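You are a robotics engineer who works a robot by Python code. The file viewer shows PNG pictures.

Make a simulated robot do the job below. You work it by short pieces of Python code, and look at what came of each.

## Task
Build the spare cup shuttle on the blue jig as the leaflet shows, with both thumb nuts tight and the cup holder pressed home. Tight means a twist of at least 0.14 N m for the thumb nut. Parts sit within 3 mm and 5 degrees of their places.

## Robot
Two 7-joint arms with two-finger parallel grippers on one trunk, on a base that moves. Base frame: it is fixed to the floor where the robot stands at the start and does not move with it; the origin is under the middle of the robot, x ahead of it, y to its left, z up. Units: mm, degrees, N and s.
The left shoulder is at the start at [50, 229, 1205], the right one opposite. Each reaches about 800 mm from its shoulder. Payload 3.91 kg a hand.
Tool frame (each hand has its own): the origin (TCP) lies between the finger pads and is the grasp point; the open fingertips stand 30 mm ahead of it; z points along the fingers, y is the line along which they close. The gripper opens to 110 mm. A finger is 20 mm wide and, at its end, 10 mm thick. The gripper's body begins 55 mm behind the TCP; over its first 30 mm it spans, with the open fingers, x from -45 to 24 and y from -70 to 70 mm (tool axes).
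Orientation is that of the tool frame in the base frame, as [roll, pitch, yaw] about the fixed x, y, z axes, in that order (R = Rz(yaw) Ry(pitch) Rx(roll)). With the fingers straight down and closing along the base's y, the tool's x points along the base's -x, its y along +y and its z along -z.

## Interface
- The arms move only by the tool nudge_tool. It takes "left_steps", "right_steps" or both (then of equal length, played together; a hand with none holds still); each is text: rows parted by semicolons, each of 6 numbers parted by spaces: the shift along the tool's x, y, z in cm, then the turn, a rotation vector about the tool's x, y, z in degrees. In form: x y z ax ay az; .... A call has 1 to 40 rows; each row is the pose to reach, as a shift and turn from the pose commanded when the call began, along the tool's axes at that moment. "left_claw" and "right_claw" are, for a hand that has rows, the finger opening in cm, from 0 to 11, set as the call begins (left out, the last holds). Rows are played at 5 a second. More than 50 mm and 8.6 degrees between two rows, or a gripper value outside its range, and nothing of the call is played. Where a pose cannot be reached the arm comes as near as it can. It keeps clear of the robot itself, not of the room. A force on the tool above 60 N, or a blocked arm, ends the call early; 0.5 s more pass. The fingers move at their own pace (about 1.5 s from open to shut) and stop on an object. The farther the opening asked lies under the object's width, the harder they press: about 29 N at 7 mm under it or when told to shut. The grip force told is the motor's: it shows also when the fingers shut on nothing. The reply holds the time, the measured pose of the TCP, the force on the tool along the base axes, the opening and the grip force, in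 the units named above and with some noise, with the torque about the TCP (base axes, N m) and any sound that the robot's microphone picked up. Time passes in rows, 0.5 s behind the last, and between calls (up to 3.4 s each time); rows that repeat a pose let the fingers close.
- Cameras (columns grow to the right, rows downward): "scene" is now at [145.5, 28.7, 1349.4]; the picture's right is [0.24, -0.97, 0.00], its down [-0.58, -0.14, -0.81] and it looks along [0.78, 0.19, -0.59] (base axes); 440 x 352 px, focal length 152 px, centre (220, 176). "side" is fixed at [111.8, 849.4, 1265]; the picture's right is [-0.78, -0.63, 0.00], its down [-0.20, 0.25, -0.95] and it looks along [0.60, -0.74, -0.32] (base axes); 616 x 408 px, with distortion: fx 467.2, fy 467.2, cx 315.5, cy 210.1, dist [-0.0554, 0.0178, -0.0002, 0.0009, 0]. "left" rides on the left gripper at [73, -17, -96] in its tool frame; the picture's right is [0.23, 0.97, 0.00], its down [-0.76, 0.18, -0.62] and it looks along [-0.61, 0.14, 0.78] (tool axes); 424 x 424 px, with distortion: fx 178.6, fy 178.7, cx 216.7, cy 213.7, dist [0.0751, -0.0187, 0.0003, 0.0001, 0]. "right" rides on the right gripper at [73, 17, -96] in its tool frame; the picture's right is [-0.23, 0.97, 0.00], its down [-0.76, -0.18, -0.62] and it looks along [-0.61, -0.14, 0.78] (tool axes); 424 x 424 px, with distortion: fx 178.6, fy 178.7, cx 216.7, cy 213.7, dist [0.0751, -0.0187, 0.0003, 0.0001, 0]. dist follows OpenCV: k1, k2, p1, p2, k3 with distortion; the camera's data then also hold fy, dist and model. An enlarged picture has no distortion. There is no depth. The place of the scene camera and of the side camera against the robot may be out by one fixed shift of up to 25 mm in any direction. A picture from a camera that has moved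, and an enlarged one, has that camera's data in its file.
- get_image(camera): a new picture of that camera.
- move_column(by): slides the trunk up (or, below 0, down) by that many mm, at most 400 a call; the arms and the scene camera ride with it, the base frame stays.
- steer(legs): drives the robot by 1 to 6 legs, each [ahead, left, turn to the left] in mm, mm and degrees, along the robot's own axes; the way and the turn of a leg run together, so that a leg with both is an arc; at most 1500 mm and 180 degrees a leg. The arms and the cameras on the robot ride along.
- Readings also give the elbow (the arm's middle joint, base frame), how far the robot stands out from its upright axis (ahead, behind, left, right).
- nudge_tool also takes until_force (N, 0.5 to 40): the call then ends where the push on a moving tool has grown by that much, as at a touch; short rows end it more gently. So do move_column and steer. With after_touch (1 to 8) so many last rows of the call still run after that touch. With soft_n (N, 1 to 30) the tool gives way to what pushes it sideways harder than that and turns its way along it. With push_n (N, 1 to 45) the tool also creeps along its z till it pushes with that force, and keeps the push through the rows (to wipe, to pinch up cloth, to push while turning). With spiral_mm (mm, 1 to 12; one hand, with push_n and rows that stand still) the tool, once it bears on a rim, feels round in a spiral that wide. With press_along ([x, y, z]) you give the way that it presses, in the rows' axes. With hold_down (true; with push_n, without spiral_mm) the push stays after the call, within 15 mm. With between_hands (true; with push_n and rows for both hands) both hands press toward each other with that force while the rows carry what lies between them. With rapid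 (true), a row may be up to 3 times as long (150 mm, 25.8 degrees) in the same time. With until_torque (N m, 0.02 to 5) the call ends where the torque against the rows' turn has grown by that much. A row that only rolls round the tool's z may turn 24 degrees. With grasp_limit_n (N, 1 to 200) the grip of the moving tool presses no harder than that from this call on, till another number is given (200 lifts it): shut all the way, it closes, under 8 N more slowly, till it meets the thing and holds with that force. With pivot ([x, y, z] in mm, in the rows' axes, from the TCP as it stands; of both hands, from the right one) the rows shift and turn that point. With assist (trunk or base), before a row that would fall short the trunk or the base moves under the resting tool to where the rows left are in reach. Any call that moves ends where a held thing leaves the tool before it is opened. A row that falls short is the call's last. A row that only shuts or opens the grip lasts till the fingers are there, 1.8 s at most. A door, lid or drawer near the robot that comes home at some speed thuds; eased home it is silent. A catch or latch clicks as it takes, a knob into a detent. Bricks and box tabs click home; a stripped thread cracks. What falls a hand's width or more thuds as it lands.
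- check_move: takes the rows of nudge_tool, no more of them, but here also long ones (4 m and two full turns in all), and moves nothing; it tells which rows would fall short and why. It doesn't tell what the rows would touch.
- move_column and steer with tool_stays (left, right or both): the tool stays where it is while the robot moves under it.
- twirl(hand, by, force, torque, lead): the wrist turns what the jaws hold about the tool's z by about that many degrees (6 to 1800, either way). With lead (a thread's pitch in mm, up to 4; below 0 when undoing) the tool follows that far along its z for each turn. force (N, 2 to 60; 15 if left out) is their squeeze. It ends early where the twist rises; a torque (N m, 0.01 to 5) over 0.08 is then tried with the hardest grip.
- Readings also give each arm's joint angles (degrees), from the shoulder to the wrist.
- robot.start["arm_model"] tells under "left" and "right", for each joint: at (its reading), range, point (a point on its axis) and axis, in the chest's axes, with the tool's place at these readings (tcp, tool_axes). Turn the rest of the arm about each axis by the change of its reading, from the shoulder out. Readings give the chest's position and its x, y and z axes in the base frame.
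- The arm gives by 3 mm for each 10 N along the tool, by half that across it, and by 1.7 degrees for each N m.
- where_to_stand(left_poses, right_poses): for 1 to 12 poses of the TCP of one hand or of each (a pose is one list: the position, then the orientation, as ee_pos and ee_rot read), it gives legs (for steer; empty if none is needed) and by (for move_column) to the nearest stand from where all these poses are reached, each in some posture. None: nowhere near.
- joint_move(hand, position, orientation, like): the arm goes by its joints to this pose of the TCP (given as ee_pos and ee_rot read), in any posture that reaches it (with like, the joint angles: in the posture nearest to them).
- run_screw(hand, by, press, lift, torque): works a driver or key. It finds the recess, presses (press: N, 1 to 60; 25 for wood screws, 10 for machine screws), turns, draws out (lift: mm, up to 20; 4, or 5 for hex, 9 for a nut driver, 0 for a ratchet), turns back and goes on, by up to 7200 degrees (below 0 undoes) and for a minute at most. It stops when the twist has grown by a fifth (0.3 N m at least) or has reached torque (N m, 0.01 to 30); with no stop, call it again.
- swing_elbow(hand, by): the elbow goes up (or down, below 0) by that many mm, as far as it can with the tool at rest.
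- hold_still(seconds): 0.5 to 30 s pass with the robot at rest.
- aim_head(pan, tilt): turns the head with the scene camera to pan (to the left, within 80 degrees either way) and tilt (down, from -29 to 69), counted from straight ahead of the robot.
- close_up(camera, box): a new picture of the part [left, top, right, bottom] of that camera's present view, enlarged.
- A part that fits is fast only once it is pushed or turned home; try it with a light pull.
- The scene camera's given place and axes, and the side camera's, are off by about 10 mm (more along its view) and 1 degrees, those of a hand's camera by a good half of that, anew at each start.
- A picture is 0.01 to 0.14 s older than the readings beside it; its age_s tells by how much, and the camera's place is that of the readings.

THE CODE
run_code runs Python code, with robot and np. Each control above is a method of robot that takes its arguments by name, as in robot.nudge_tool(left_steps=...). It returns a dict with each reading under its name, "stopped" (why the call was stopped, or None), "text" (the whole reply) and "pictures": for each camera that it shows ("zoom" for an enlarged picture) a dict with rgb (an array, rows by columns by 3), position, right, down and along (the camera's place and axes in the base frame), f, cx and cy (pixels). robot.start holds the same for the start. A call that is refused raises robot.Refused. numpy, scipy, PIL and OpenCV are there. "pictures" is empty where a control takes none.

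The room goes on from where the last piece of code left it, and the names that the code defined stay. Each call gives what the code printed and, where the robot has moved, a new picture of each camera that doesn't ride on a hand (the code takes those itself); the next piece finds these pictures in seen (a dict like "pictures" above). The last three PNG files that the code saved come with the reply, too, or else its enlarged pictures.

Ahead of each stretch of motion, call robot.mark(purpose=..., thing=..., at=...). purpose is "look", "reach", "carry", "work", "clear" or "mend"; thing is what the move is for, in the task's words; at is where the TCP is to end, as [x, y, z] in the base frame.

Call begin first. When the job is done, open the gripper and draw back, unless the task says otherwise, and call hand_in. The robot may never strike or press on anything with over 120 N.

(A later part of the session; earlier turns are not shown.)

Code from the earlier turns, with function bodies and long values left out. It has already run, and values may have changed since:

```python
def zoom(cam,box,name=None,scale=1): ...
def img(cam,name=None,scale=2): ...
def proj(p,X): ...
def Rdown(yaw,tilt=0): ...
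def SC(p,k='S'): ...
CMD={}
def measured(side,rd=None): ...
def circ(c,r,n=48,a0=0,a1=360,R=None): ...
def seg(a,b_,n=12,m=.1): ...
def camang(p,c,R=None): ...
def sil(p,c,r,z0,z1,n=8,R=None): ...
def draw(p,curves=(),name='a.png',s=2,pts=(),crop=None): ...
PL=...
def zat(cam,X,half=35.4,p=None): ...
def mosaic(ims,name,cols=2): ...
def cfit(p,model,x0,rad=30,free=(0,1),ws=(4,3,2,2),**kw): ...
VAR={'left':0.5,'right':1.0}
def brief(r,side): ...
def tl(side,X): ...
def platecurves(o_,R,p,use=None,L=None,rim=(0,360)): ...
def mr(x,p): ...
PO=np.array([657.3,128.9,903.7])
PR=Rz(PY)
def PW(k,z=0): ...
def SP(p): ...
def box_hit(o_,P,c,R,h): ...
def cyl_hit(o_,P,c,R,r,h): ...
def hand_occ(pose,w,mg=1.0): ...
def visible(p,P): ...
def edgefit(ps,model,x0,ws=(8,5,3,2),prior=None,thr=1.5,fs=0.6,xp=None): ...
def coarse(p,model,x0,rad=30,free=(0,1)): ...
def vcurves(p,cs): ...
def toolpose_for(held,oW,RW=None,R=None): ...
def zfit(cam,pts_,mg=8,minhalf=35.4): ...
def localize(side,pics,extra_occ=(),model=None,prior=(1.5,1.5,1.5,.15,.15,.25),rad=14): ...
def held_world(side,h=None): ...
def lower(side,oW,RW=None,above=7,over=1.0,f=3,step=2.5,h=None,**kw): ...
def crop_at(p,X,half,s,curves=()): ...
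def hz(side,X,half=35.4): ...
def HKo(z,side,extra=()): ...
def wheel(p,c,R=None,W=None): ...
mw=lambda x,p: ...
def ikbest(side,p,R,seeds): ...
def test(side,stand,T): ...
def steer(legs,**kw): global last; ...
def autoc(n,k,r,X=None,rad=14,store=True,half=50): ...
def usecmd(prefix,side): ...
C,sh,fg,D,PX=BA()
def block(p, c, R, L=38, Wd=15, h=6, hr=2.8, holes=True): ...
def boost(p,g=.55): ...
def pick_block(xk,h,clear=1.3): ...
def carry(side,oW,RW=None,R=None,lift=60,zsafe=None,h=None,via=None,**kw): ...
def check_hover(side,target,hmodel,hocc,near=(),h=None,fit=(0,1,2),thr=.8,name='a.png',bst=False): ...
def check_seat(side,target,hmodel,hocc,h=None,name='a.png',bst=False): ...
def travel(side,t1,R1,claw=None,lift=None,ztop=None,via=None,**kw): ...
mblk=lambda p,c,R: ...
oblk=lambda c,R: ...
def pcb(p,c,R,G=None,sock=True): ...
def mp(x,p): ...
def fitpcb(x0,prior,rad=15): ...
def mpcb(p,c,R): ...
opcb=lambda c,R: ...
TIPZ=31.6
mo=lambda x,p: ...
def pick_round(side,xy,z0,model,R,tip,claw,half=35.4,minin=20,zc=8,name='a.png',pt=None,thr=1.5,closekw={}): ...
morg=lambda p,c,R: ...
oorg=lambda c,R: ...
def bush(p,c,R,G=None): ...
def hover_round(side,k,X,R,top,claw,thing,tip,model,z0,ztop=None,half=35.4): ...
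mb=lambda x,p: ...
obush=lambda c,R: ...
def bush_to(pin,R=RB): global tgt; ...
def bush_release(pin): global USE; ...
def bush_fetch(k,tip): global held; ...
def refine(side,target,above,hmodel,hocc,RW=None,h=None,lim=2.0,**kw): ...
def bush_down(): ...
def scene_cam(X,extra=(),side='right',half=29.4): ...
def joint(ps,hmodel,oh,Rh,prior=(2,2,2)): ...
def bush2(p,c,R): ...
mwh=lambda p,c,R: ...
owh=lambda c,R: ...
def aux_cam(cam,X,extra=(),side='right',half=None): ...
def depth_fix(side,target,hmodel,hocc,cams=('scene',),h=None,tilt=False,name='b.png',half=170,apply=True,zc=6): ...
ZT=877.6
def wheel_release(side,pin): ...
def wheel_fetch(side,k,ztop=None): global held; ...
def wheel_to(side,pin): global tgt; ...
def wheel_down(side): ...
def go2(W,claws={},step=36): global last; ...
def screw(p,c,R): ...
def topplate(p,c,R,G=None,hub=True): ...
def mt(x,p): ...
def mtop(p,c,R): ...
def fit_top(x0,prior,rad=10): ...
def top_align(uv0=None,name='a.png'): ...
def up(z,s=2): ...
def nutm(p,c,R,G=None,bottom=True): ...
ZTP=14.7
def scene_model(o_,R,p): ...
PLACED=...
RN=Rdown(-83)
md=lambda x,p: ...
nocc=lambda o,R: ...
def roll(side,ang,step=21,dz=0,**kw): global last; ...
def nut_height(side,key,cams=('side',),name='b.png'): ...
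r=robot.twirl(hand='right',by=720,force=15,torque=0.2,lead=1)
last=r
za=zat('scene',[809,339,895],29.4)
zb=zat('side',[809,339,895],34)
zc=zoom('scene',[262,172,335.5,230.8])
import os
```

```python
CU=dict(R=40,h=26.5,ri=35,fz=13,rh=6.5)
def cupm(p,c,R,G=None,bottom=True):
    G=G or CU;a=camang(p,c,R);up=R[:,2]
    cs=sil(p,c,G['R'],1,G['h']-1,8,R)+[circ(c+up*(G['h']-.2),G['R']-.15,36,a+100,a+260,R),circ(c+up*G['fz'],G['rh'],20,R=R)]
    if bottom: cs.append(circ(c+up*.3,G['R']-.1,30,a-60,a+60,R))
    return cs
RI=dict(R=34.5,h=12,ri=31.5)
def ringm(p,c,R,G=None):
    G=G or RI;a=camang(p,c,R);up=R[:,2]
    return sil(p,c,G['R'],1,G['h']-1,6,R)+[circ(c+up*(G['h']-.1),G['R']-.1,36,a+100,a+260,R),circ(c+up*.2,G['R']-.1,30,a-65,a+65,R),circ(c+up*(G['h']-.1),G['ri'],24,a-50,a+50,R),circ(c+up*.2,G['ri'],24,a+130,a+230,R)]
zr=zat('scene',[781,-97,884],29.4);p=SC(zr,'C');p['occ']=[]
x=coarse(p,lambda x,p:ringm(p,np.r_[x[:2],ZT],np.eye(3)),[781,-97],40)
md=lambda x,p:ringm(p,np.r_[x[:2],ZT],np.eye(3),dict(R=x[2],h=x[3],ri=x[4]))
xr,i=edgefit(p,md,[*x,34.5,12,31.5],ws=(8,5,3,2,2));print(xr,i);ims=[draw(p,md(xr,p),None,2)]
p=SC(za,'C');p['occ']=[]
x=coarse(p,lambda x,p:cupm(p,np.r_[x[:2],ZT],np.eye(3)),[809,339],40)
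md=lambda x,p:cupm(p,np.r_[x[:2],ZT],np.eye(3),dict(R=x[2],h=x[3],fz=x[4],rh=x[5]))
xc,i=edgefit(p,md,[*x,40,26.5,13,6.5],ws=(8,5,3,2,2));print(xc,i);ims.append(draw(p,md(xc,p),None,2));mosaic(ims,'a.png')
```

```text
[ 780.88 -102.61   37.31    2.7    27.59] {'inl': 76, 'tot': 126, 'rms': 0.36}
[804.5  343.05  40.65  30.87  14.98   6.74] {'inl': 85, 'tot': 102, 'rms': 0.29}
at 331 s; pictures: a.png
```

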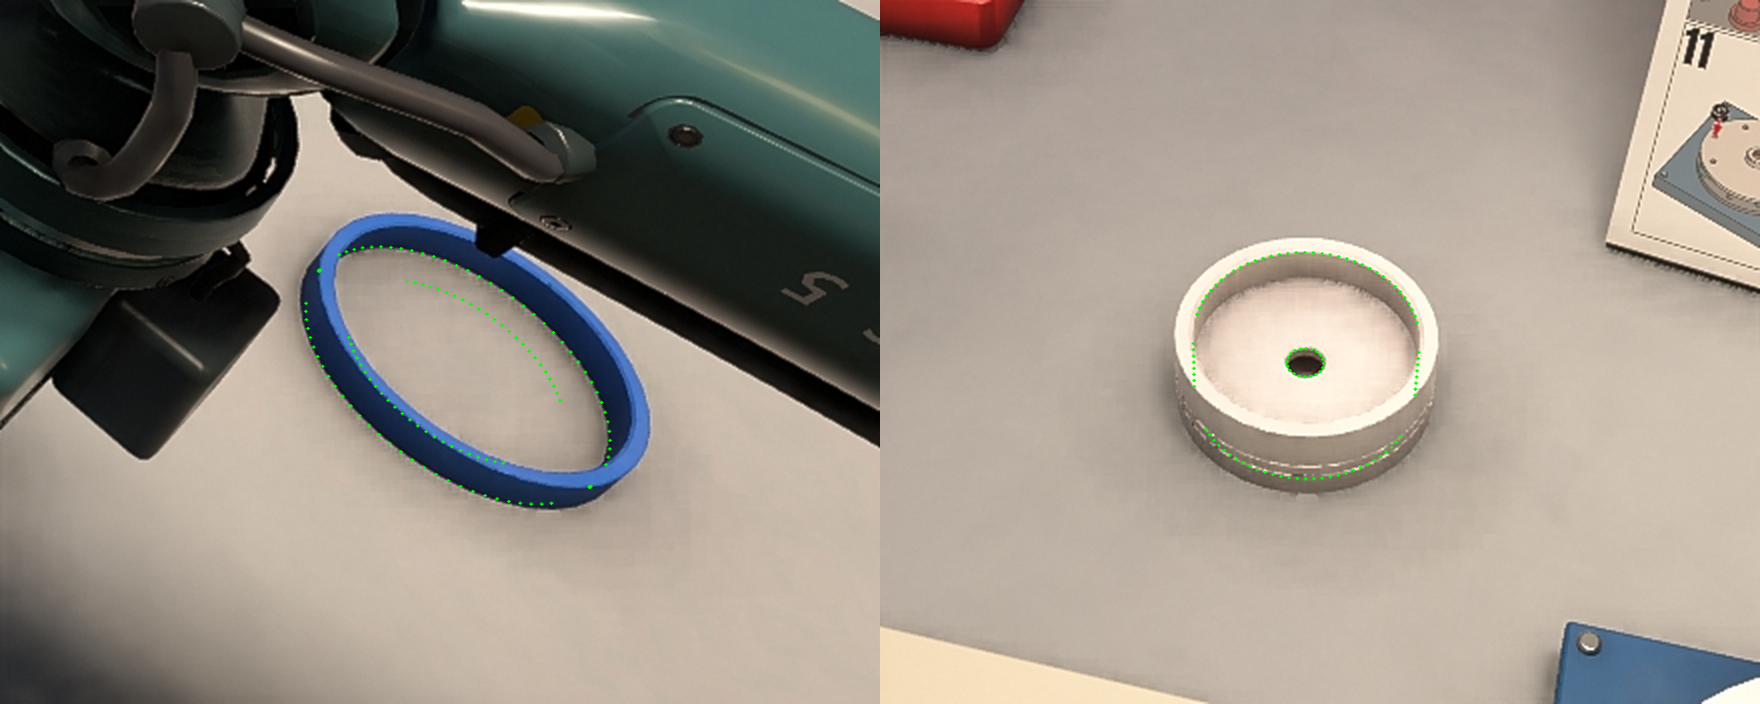

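```python
RI=dict(R=40,h=13,ri=35.5)
p=SC(zr,'C');p['occ']=[]
x=coarse(p,lambda x,p:ringm(p,np.r_[x[:2],ZT],np.eye(3)),[781,-102],40)
md=lambda x,p:ringm(p,np.r_[x[:2],ZT],np.eye(3),dict(R=x[2],h=x[3],ri=x[4]))
xr,i=edgefit(p,md,[*x,40,13,35.5],ws=(6,5,3,2,2));print(xr,i);ims=[draw(p,md(xr,p),None,2)]
CU=dict(R=46.5,h=31,ri=40.5,fz=15,rh=6.7)
p=SC(za,'C');p['occ']=[]
x=coarse(p,lambda x,p:cupm(p,np.r_[x[:2],ZT],np.eye(3)),[805,343],20)
md=lambda x,p:cupm(p,np.r_[x[:2],ZT],np.eye(3),dict(R=x[2],h=x[3],fz=x[4],rh=x[5]))
xc,i=edgefit(p,md,[*x,46.5,31,15,6.7],ws=(6,5,3,2,2));print(xc,i);ims.append(draw(p,md(xc,p),None,2));mosaic(ims,'a.png')
```

```text
[ 783.58 -104.71   40.38   13.17   36.51] {'inl': 123, 'tot': 126, 'rms': 0.12}
[804.8  343.15  47.32  31.68  14.62   6.75] {'inl': 98, 'tot': 102, 'rms': 0.18}
at 331 s; pictures: a.png
```

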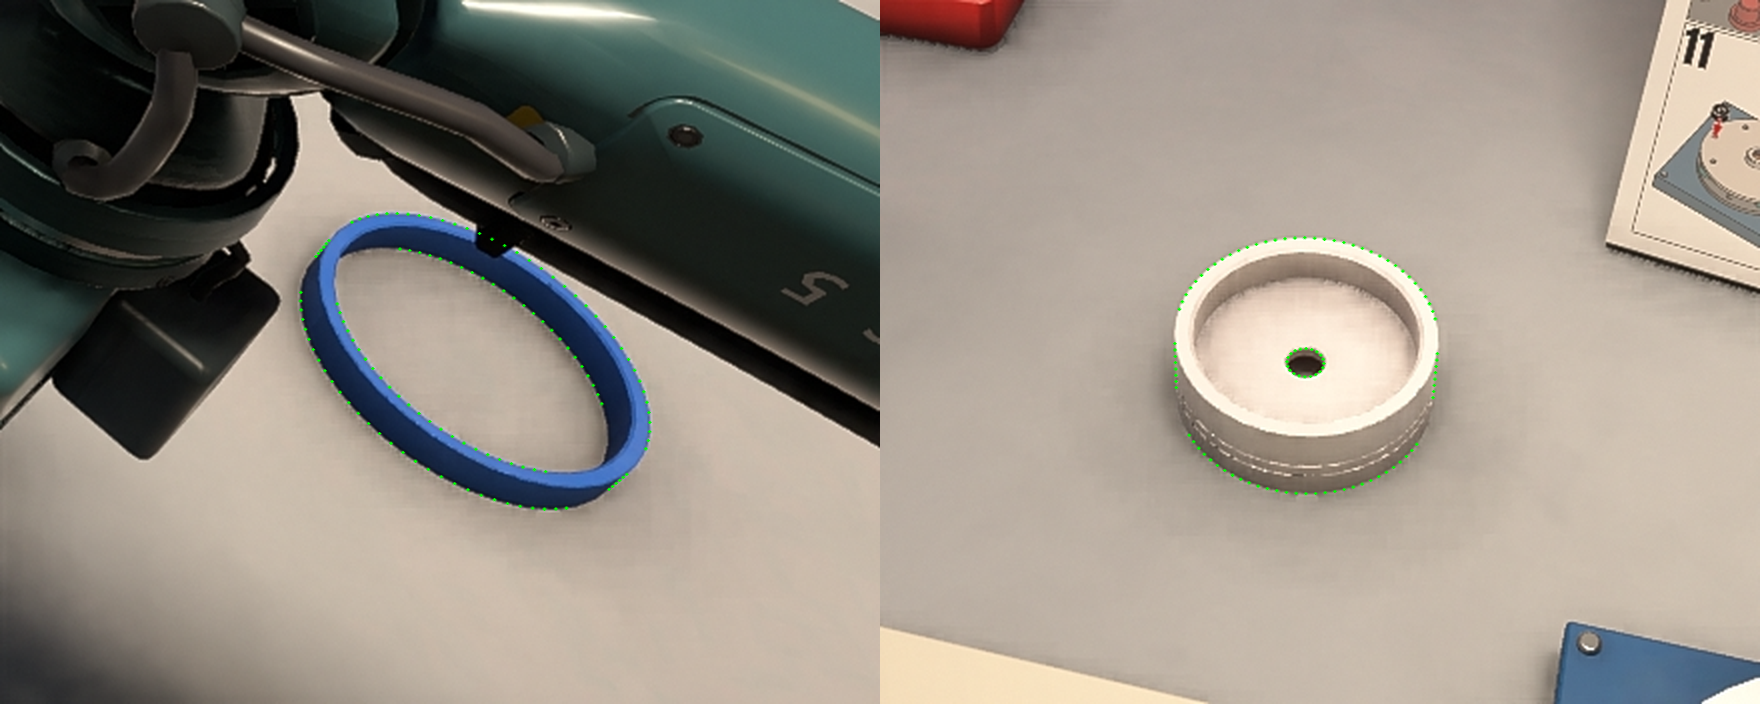

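```python
RI=dict(R=40.38,h=13.17,ri=36.5);CU=dict(R=47.3,h=31.7,ri=41,fz=14.6,rh=6.75)
PLACED.append(('c',PW('studR',19.8),PR,10.6,13));STUDS=['studL']
xring,p=hover_round('right','ring',np.r_[xr[:2],ZT+13],RN,ZT+RI['h']+8,96,'blue ring',8,ringm,ZT,half=80)
mosaic([draw(p,vcurves(p,ringm(p,np.r_[xring,ZT],np.eye(3))),None,2),draw(img('right'),(),None,2)],'a.png')
```

```text
t 334.0  | ee_pos=[785.4, -105.2, 944.0] ee_rot=[-179.6, -0.2, 97.5] ft_force=[0.6, -0.4, -0.7] wrist_torque=[0.02, 0.0, 0.01] width=95.8 gripper_force=0.2 joint angles=[65.9, 54.0, -69.7, 87.8, -103.6, 90.0, -59.2]
   reading-cmd [ 1.9 -0.9  0.7]
hover fit [ 781.68 -106.47] [-1.91 -1.76] {'inl': 107, 'tot': 126, 'rms': 0.67}
at 334 s; pictures: scene, side, a.png
```

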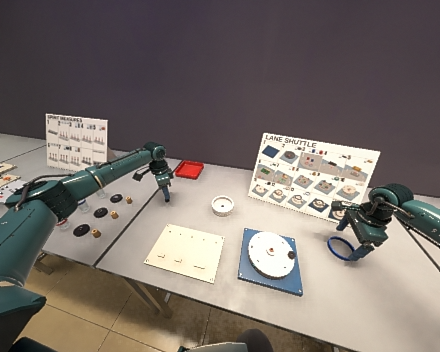

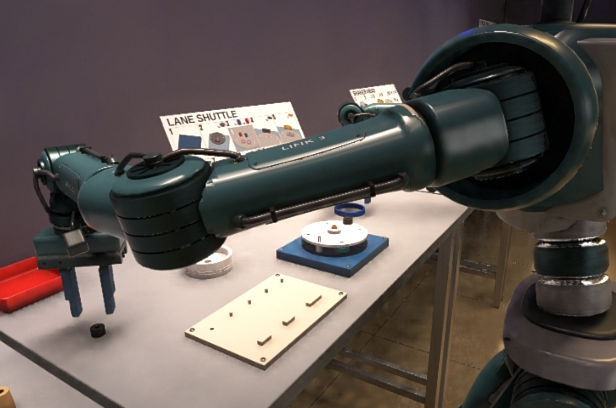

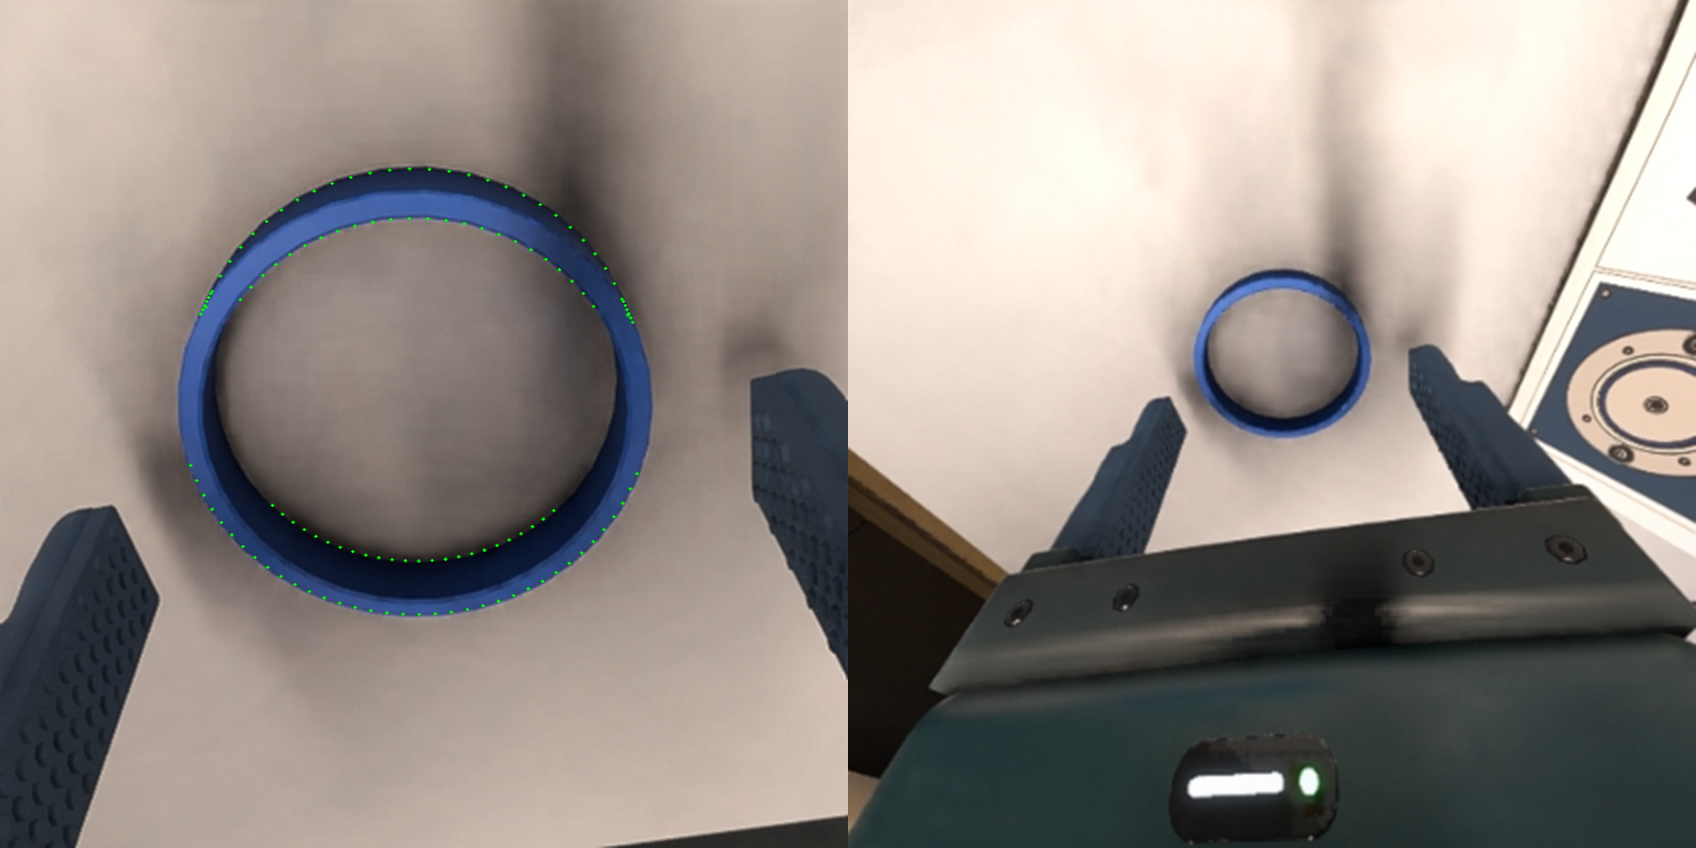

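```python
RL=Rdown(-40);CMD['left']=(CMD['left'][0],CMD['left'][1]);print(CMD['left'][0],last['left_ee_pos'])
p=HKo(hz('left',[751,595,884]),'left');x,i=cfit(p,lambda x,p:nutm(p,np.r_[x[:2],ZT],np.eye(3)),[750.8,595.2],rad=24,thr=.8);print(x,i)
assert i['inl']>40
robot.mark(purpose='reach',thing='thumb nut',at=[*x.round().tolist(),913])
held=pick_round('left',x,ZT,nutm,RL,3.5,None,thr=.8,zc=6);print(held)
```

```text
[753.27 594.58 944.06] [753.8, 594.8, 944.4]
[750.78 595.12] {'inl': 64, 'tot': 78, 'rms': 0.47}
t 335.4  | ee_pos=[752.1, 594.8, 914.4] ee_rot=[179.7, -0.1, 140.0] ft_force=[-0.3, -0.9, 0.5] wrist_torque=[0.01, 0.01, 0.01] width=36.6 gripper_force=0.1 joint angles=[68.3, 46.9, -72.9, 66.3, 75.9, -85.1, -29.4]
   reading-cmd [ 0.6 -0.1  1.3]
[750.72 595.  ] {'inl': 49, 'tot': 78, 'rms': 0.52} [ 0.14 -0.3  35.63]
t 336.3  | ee_pos=[752.1, 594.8, 914.4] ee_rot=[179.7, -0.1, 140.0] ft_force=[-0.6, 0.1, 0.8] wrist_torque=[-0.05, 0.0, 0.0] width=19.8 gripper_force=29.0 joint angles=[68.3, 46.9, -72.9, 66.3, 75.9, -85.0, -29.4]
[751.04 594.8 ] {'inl': 38, 'tot': 50, 'rms': 0.42} [-0.22  0.05 35.63]
{'o': array([-0.22,  0.05, 35.63]), 'R': array([[-0.77,  0.64,  0.  ],
       [ 0.64,  0.77,  0.  ],
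       [ 0.  ,  0.  , -1.  ]])}
at 336 s; pictures: scene, side, a.png
```

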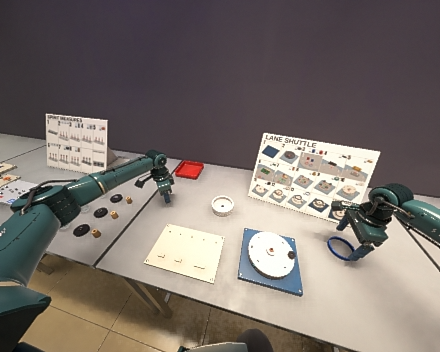

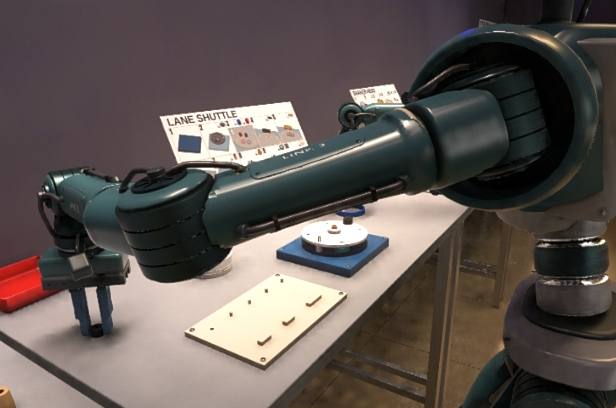

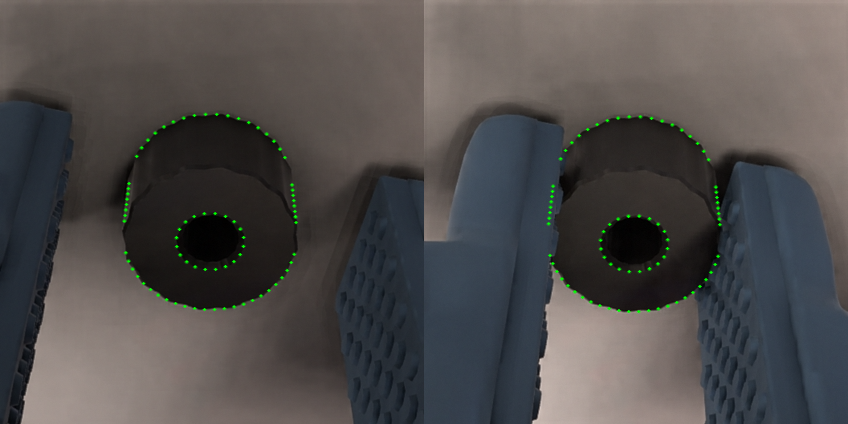

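```python
tgt=PW('studL',31)
robot.mark(purpose='carry',thing='thumb nut',at=toolpose_for(held,tgt,R=RL)[0].round().tolist())
carry('left',tgt+[0,0,9],R=RL,hold=2)
print([l for l in last['text'].split('\n') if 'allow' in l])
pa,pb=check_hover('left',tgt,nutm,nocc,fit=(0,1))
depth_fix('left',tgt,nutm,nocc,('scene',),apply=False)
```

```text
t 340.0  | ee_pos=[649.5, 187.5, 980.4] ee_rot=[179.9, 0.3, 139.9] ft_force=[-0.1, 0.3, 0.6] wrist_torque=[0.03, -0.01, -0.01] width=19.8 gripper_force=29.2 joint angles=[72.6, 11.1, -78.1, 97.3, 73.7, -100.0, 35.7]
   reading-cmd [-0.  -0.3  0.9]
["left joints allow a turn about the tool's z of: [210.0, -140.0]"]
localize: shift [ 0.93 -0.02  0.3 ] rot [ 0.13  0.18 -0.46] {'inl': 168, 'tot': 173, 'rms': 0.31}
held refit [0.   0.01 0.  ] {'inl': 38, 'tot': 50, 'rms': 0.51}
held rel target [ 0.86 -0.23  9.83] rot [ 0.01  0.04 -7.49]
scene [ 0.67  0.19  1.11 -0.02  0.01  0.37] {'inl': 140, 'tot': 148, 'rms': 0.22}
depth fix [ 0.27  0.06  0.01 -0.   -0.  ] {'inl': 68, 'tot': 86, 'rms': 0.5}
held rel target [ 0.94 -0.36  9.6 ] axis [ 0. -0.  1.]
at 340 s; pictures: scene, side, a.png, b.png
```

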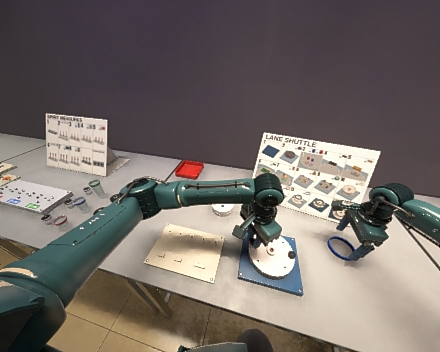

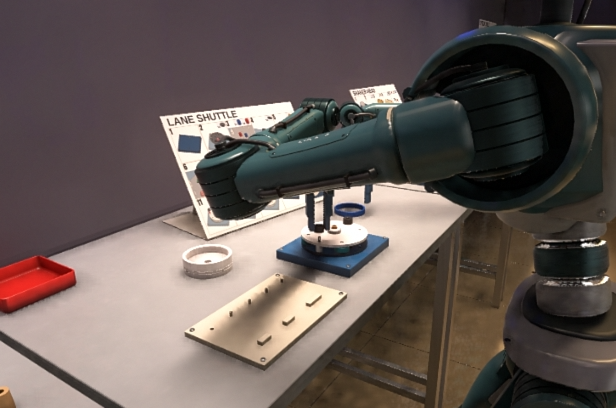

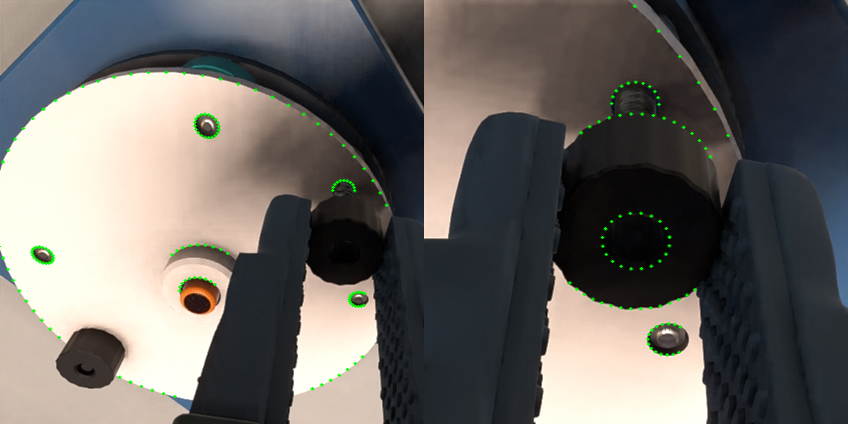

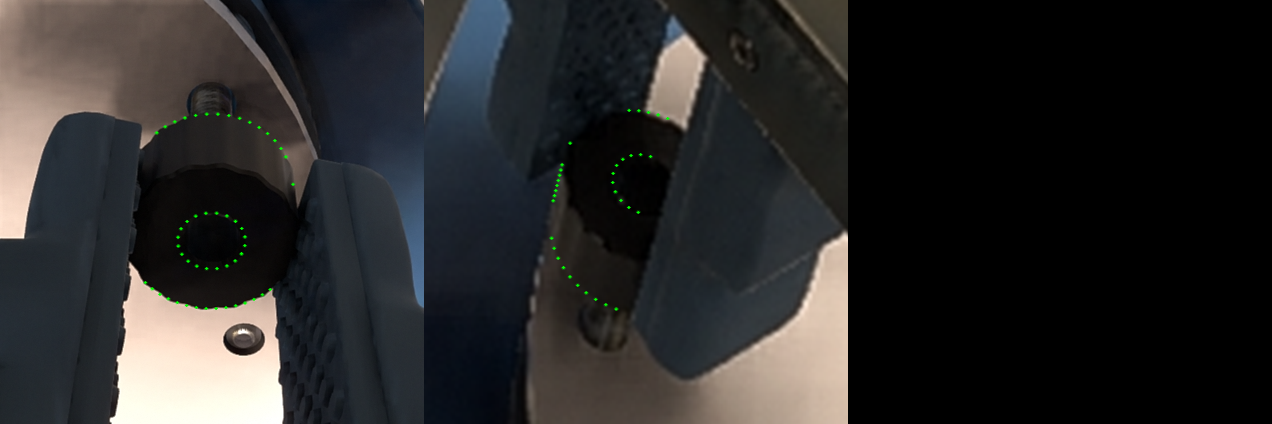

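```python
r=lower('left',tgt+PR@[0.25,-0.08,0],above=3,over=9.5,f=5,step=2.5)
oh,Rh=check_seat('left',tgt,nutm,nocc)
zz=zat('side',tgt,34);draw(zz,(),'b.png',2,crop=(316,108,916,708));
```

```text
t 342.6 STOP: stopped in row 10 (left hand): the force on the tool changed by as much as was asked; the commanded pose now lies on the row's line, as far along as the tool got | ee_pos=[649.5, 187.9, 964.8] ee_rot=[-180.0, 0.3, 139.9] ft_force=[-0.6, -0.6, 0.1] wrist_torque=[-0.05, 0.01, 0.0] width=19.8 gripper_force=28.7 joint angles=[71.0, 11.4, -79.3, 97.1, 72.0, -98.6, 35.3]
localize: shift [-0.21  0.16 -0.25] rot [-0.   -0.01  0.19] {'inl': 137, 'tot': 137, 'rms': 0.3}
held rel target [-0.16  0.24 -6.62] rot [ 0.01  0.03 -7.3 ]
at 343 s; pictures: scene, side, a.png, b.png
```

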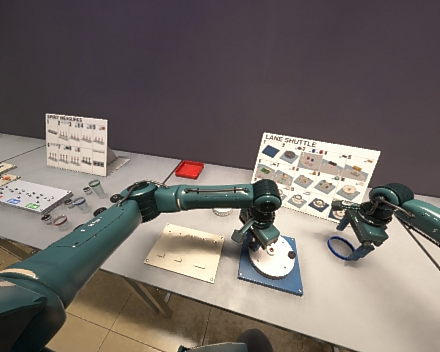

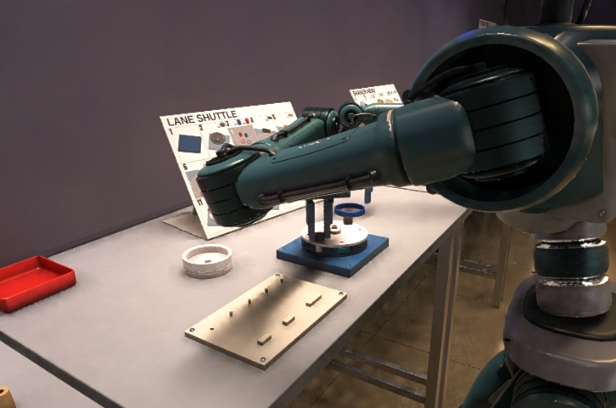

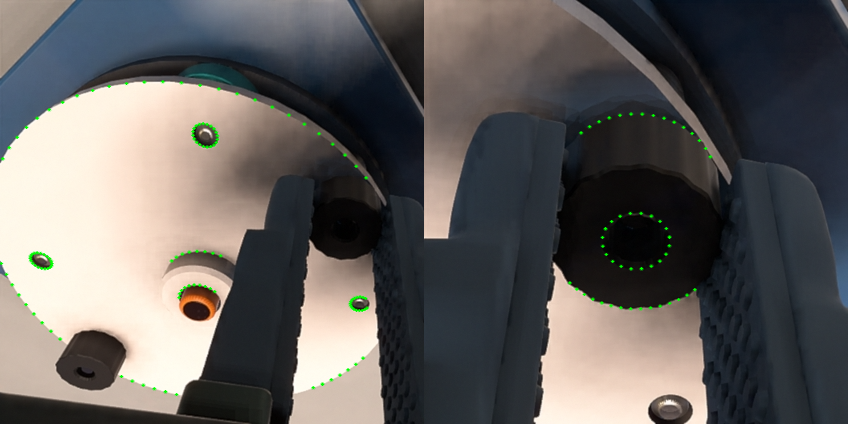

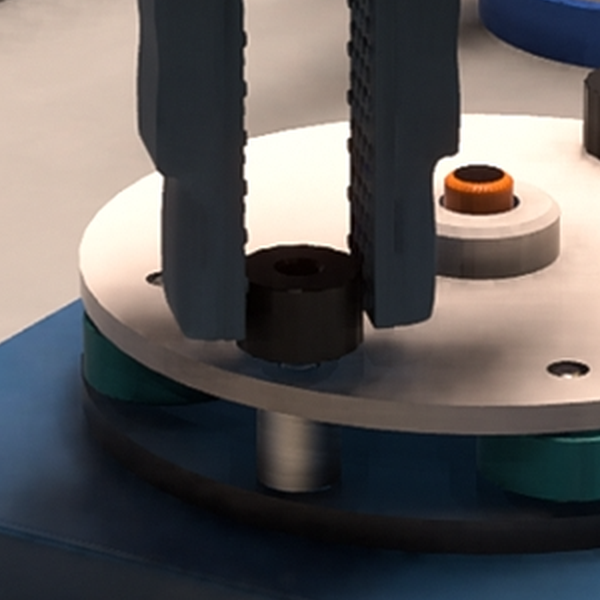

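```python
robot.mark(purpose='work',thing='thumb nut',at=(CMD['left'][0]-[0,0,4.5]).round().tolist())
r=roll('left',168,push_n=4,until_torque=0.12)
oh,Rh=check_seat('left',tgt,nutm,nocc)
assert not r['stopped']
r=robot.twirl(hand='left',by=1800,force=15,torque=0.2,lead=1);last=r
print('\n'.join(l for l in r['text'].split('\n') if not l.startswith(('right','chest','stands','trunk','head','robot'))));CMD['left']=measured('left');VAR['left']=.6
nut_height('left','studL')
```

```text
t 344.7  | ee_pos=[649.1, 188.1, 964.3] ee_rot=[-180.0, 0.0, -28.3] ft_force=[-1.1, 2.1, 4.7] wrist_torque=[0.04, 0.06, -0.01] width=19.8 gripper_force=29.3 joint angles=[79.3, 12.2, -88.6, 97.0, 79.5, -90.4, -130.8]
localize: shift [ 1.84 -0.83 -0.84] rot [-0.04 -0.15  0.17] {'inl': 130, 'tot': 134, 'rms': 0.27}
held rel target [ 0.39 -0.21 -7.31] rot [   0.01    0.17 -175.08]
time: 407.1
left_ee_pos: [648.6, 188.5, 961.9]
left_ee_rot: [179.8, 0.0, -48.7]
left_ft_force: [-1.0, 0.1, -0.8]
left_mean force: [-0.16, 0.07, 0.06]
left_wrist_torque: [0.04, 0.0, -0.01]
left_width: 31.9
left_gripper_force: 0.1
left_joint angles: [73.3, 11.7, -82.3, 96.7, 74.3, -95.9, -152.8]
left_elbow: [557.0, 473.3, 1124.3]
fingers rolled: 1100.0
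strokes: 7
localize: shift [ 2.5  -1.39 -1.  ] rot [-0.06 -0.02 -0.1 ] {'inl': 123, 'tot': 128, 'rms': 0.29}
side [ 0.39 -0.9   0.12  0.03 -0.02 -0.02] {'inl': 108, 'tot': 114, 'rms': 0.24}
nut bottom above base plate 20.56 [ 0.25 -0.15] {'inl': 50, 'tot': 78, 'rms': 0.52}
nut bottom above base plate 20.28 [0.02 0.03] {'inl': 70, 'tot': 78, 'rms': 0.29}
tips above base plate 25.1 stud in tool [-0.74  0.14 36.74]
at 407 s; pictures: scene, side, a.png, b.png
```

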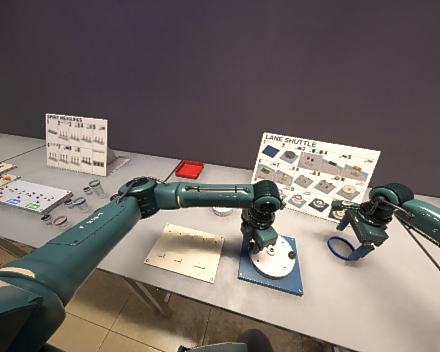

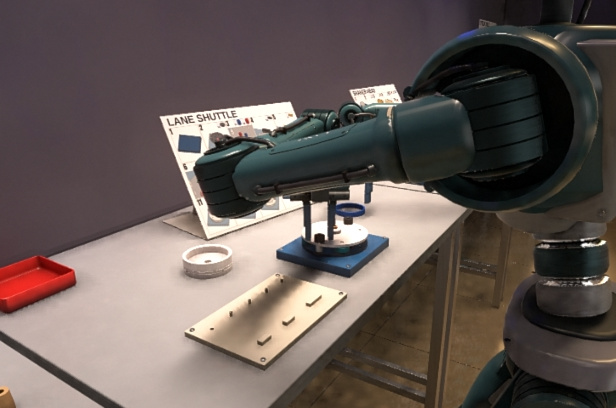

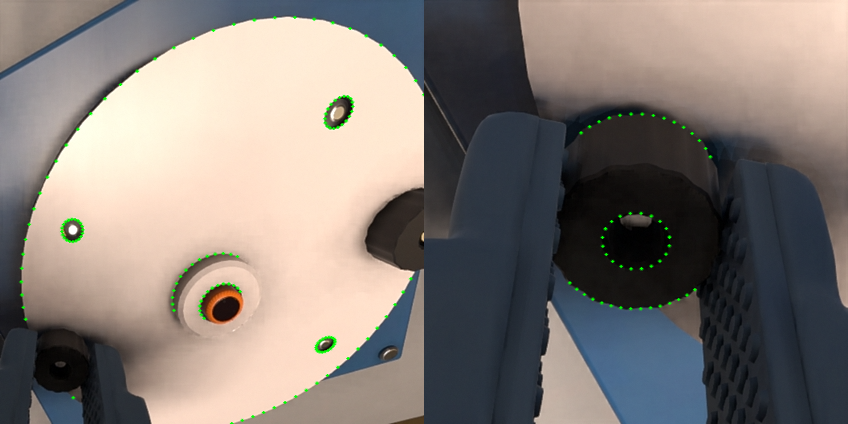

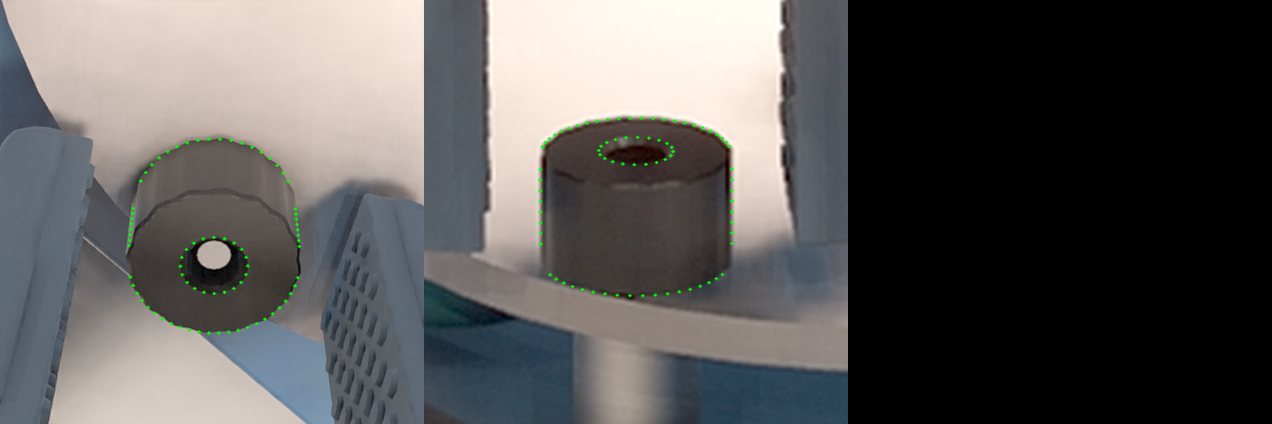

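```python
r=robot.twirl(hand='left',by=720,force=15,torque=0.2,lead=1);last=r
print('\n'.join(l for l in r['text'].split('\n') if not l.startswith(('right','chest','stands','trunk','head','robot'))));CMD['left']=measured('left');VAR['left']=.6
nut_height('left','studL')
```

```text
time: 437.2
left_ee_pos: [648.7, 188.6, 961.6]
left_ee_rot: [-179.9, -0.1, 117.3]
left_ft_force: [-0.1, 0.6, 1.0]
left_mean force: [-0.02, -0.03, -0.18]
left_wrist_torque: [0.0, -0.02, -0.02]
left_width: 32.5
left_gripper_force: 0.1
left_joint angles: [57.0, 6.9, -64.1, 96.8, 57.5, -111.6, 6.0]
left_elbow: [531.1, 447.2, 1049.1]
fingers rolled: 184.0
strokes: 4
stopped: the twist at the wrist rose to the torque asked for
localize: shift [ 0.85 -0.35 -0.93] rot [-0.03  0.04 -0.28] {'inl': 127, 'tot': 127, 'rms': 0.27}
side [ 0.29 -0.16  0.34  0.02 -0.05  0.18] {'inl': 86, 'tot': 115, 'rms': 0.24}
nut bottom above base plate 19.72 [-0.09  0.04] {'inl': 57, 'tot': 78, 'rms': 0.47}
nut bottom above base plate 19.7 [-0.15 -0.14] {'inl': 43, 'tot': 78, 'rms': 0.54}
tips above base plate 24.6 stud in tool [-0.52  0.17 36.18]
at 437 s; pictures: scene, side, b.png
```

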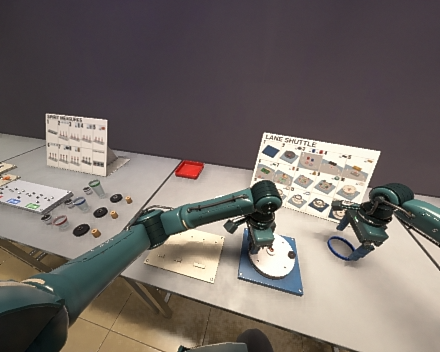

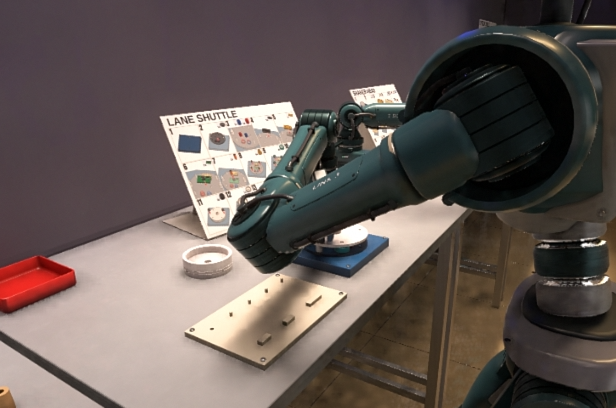

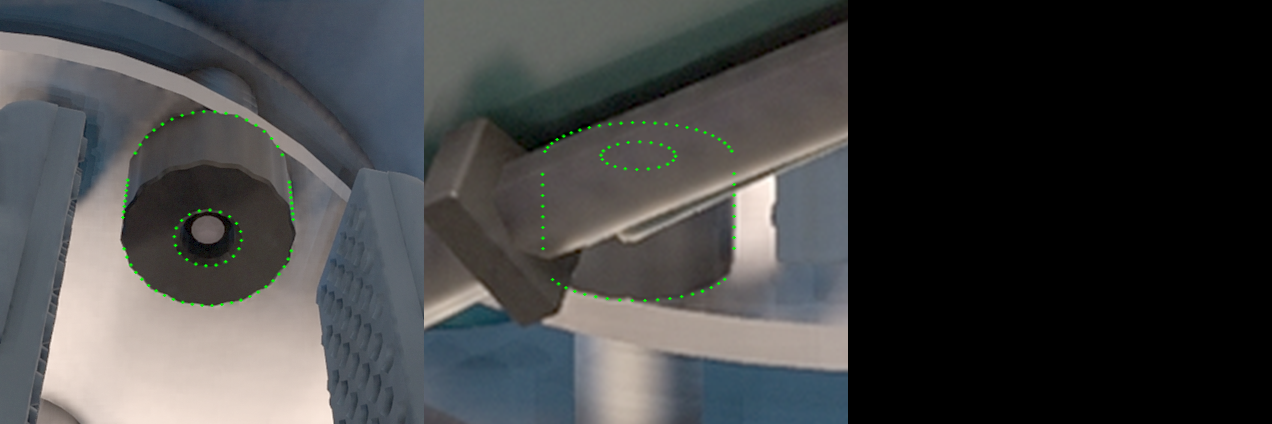

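```python
PLACED.append(('c',PW('studL',19.8),PR,10.0,12.3));PLACED[-2]=('c',PW('studR',19.8),PR,10.0,12.3);STUDS=[]
def scene_model(o_,R,p):
    c=o_+R[:,2]*ZTP;cs=topplate(p,c,R)
    for k in ('studL','studR'): cs+=nutm(p,o_+R@[*PL[k],19.8],R)
    return cs
RC=Rdown(-63)
xcup,p=hover_round('left','cup',np.r_[xc[:2],ZT+30],RC,ZT+CU['h']+3,110,'cup holder',10,cupm,ZT,half=100)
mosaic([draw(p,vcurves(p,cupm(p,np.r_[xcup,ZT],np.eye(3))),None,2),draw(img('left'),(),None,2)],'a.png');print(last['left_elbow'])
```

```text
t 439.4  | ee_pos=[804.9, 344.5, 957.9] ee_rot=[180.0, -0.1, 117.2] ft_force=[-0.2, 0.0, -1.1] wrist_torque=[-0.01, -0.02, -0.01] width=109.7 gripper_force=0.0 joint angles=[72.8, 17.3, -70.7, 63.5, 69.0, -94.7, -27.4]
   reading-cmd [0.  1.5 0.4]
hover fit [804.26 342.3 ] [-0.54 -0.85] {'inl': 73, 'tot': 102, 'rms': 0.43}
[547.1, 505.2, 1128.1]
at 439 s; pictures: scene, side, a.png
```

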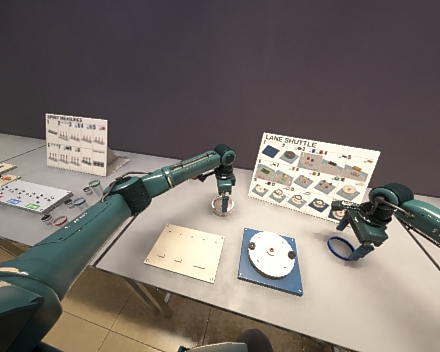

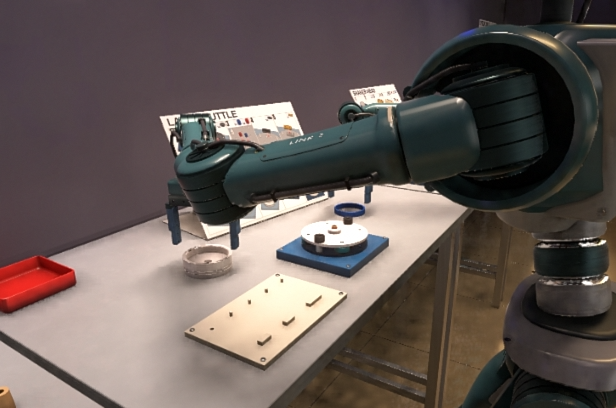

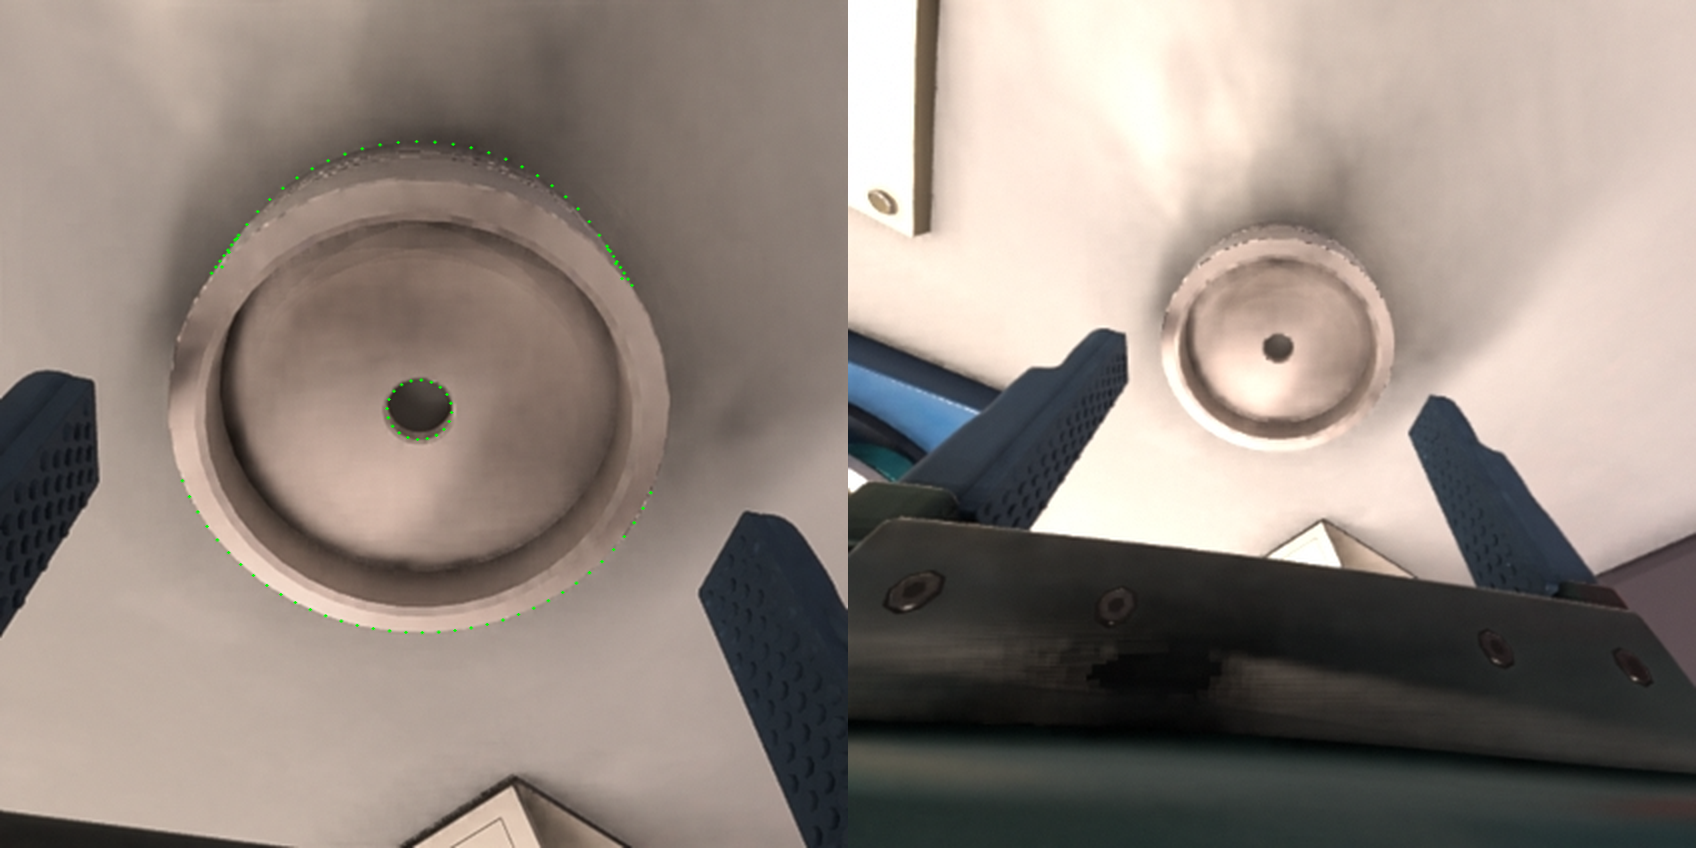

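```python
def cupm(p,c,R,G=None,bottom=True):
    G=G or CU;a=camang(p,c,R);up=R[:,2]
    cs=sil(p,c,G['R'],1,G['h']-1,8,R)+[circ(c+up*(G['h']-.2),G['R']-.15,44,a+85,a+275,R),circ(c+up*(G['fz']-.6),G['rh'],8,a-60,a+60,R),circ(c+up*(G['h']-G['ch']),G['ri'],30,a+115,a+245,R)]
    if bottom: cs.append(circ(c+up*.3,G['R']-.1,30,a-50,a+50,R))
    return cs
ph=HKo(hz('left',[*xcup,895],100),'left');qs=SP(zat('side',[*xcup,893],34));qs['occ']=[]
def md(x,pp):
    c=np.r_[x[:2],ZT] if pp is ph else np.r_[x[7:9],ZT]
    return cupm(pp,c,np.eye(3),dict(R=x[2],h=x[3],fz=x[4],rh=x[5],ri=x[6],ch=1.3))
CU['ch']=1.3;CU['ri']=40.8
xb=coarse(qs,lambda x,p:cupm(p,np.r_[x[:2],ZT],np.eye(3)),xcup,24)
x,i=edgefit([ph,qs],md,[*xcup,47.3,31.7,14.6,6.5,40.8,*xb],ws=(5,3,2,2),thr=.8);print(x,i)
mosaic([draw(ph,vcurves(ph,md(x,ph)),None,2),draw(qs,md(x,qs),None,2,crop=(200,0,1048,816))],'a.png');xcm=x
# jig outline
def jigm(o_,R,p,G=None):
    G=G or JG;cx,cy,hx,hy,z=G;P=lambda X,Y:o_+R@[cx+X,cy+Y,z];m=6
    return [seg(P(-hx+m,s*hy),P(hx-m,s*hy),24) for s in (-1,1)]+[seg(P(s*hx,-hy+m),P(s*hx,hy-m),24) for s in (-1,1)]
qa=aux_cam('scene',PO,(),'left',half=48);qb=aux_cam('side',PO,(),'left',half=48)
for q in (qa,qb): q['occ']=[('c',PO+[0,0,-6],PR,69,26)]+PLACED
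print([PR.T@(PX[k]-PO) for k in ('J_nr','J_nl','J_fr','J_fl')])
mdj=lambda x,p:jigm(PO,PR,p,x)
xj,i=edgefit([qa,qb],mdj,[0,0,84.5,89.5,-6.2],ws=(8,5,3,2,2));print(xj,i)
mosaic([draw(q,vcurves(q,mdj(xj,q)+scene_model(PO,PR,q)),None,2) for q in (qa,qb)],'b.png')
```

```text
[804.21 342.28  47.12  31.74  16.24   7.3   40.35 804.37 341.63] {'inl': 218, 'tot': 256, 'rms': 0.34}
scene [ 0.39  0.43  1.29 -0.03 -0.02  0.28] {'inl': 315, 'tot': 325, 'rms': 0.3}
side [ 0.3  -0.47  0.24 -0.02  0.    0.14] {'inl': 315, 'tot': 340, 'rms': 0.28}
[array([-76.37, -82.07,  -4.27]), array([-76.41,  81.48,  -4.28]), array([ 77.43, -81.87,  -4.27]), array([77.5 , 81.63, -4.26])]
Traceback (most recent call last):
  File "code135", line 23, in <module>
    xj,i=edgefit([qa,qb],mdj,[0,0,84.5,89.5,-6.2],ws=(8,5,3,2,2));print(xj,i)
         ~~~~~~~^^^^^^^^^^^^^^^^^^^^^^^^^^^^^^^^^^^^^^^^^^^^^^^^^
  File "code44", line 35, in edgefit
    P,T=cat(model(x,p));uv=proj(p,P);t=proj(p,P+.05*T)-uv;t/=np.linalg.norm(t,axis=1)[:,None]+1e-12;n=np.stack([-t[:,1],t[:,0]],1)
            ~~~~~^^^^^
  File "code135", line 22, in <lambda>
    mdj=lambda x,p:jigm(PO,PR,p,x)
                   ~~~~^^^^^^^^^^^
  File "code135", line 17, in jigm
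    G=G or JG;cx,cy,hx,hy,z=G;P=lambda X,Y:o_+R@[cx+X,cy+Y,z];m=6
      ^^^^^^^
ValueError: The truth value of an array with more than one element is ambiguous. Use a.any() or a.all()
at 439 s; pictures: a.png
```

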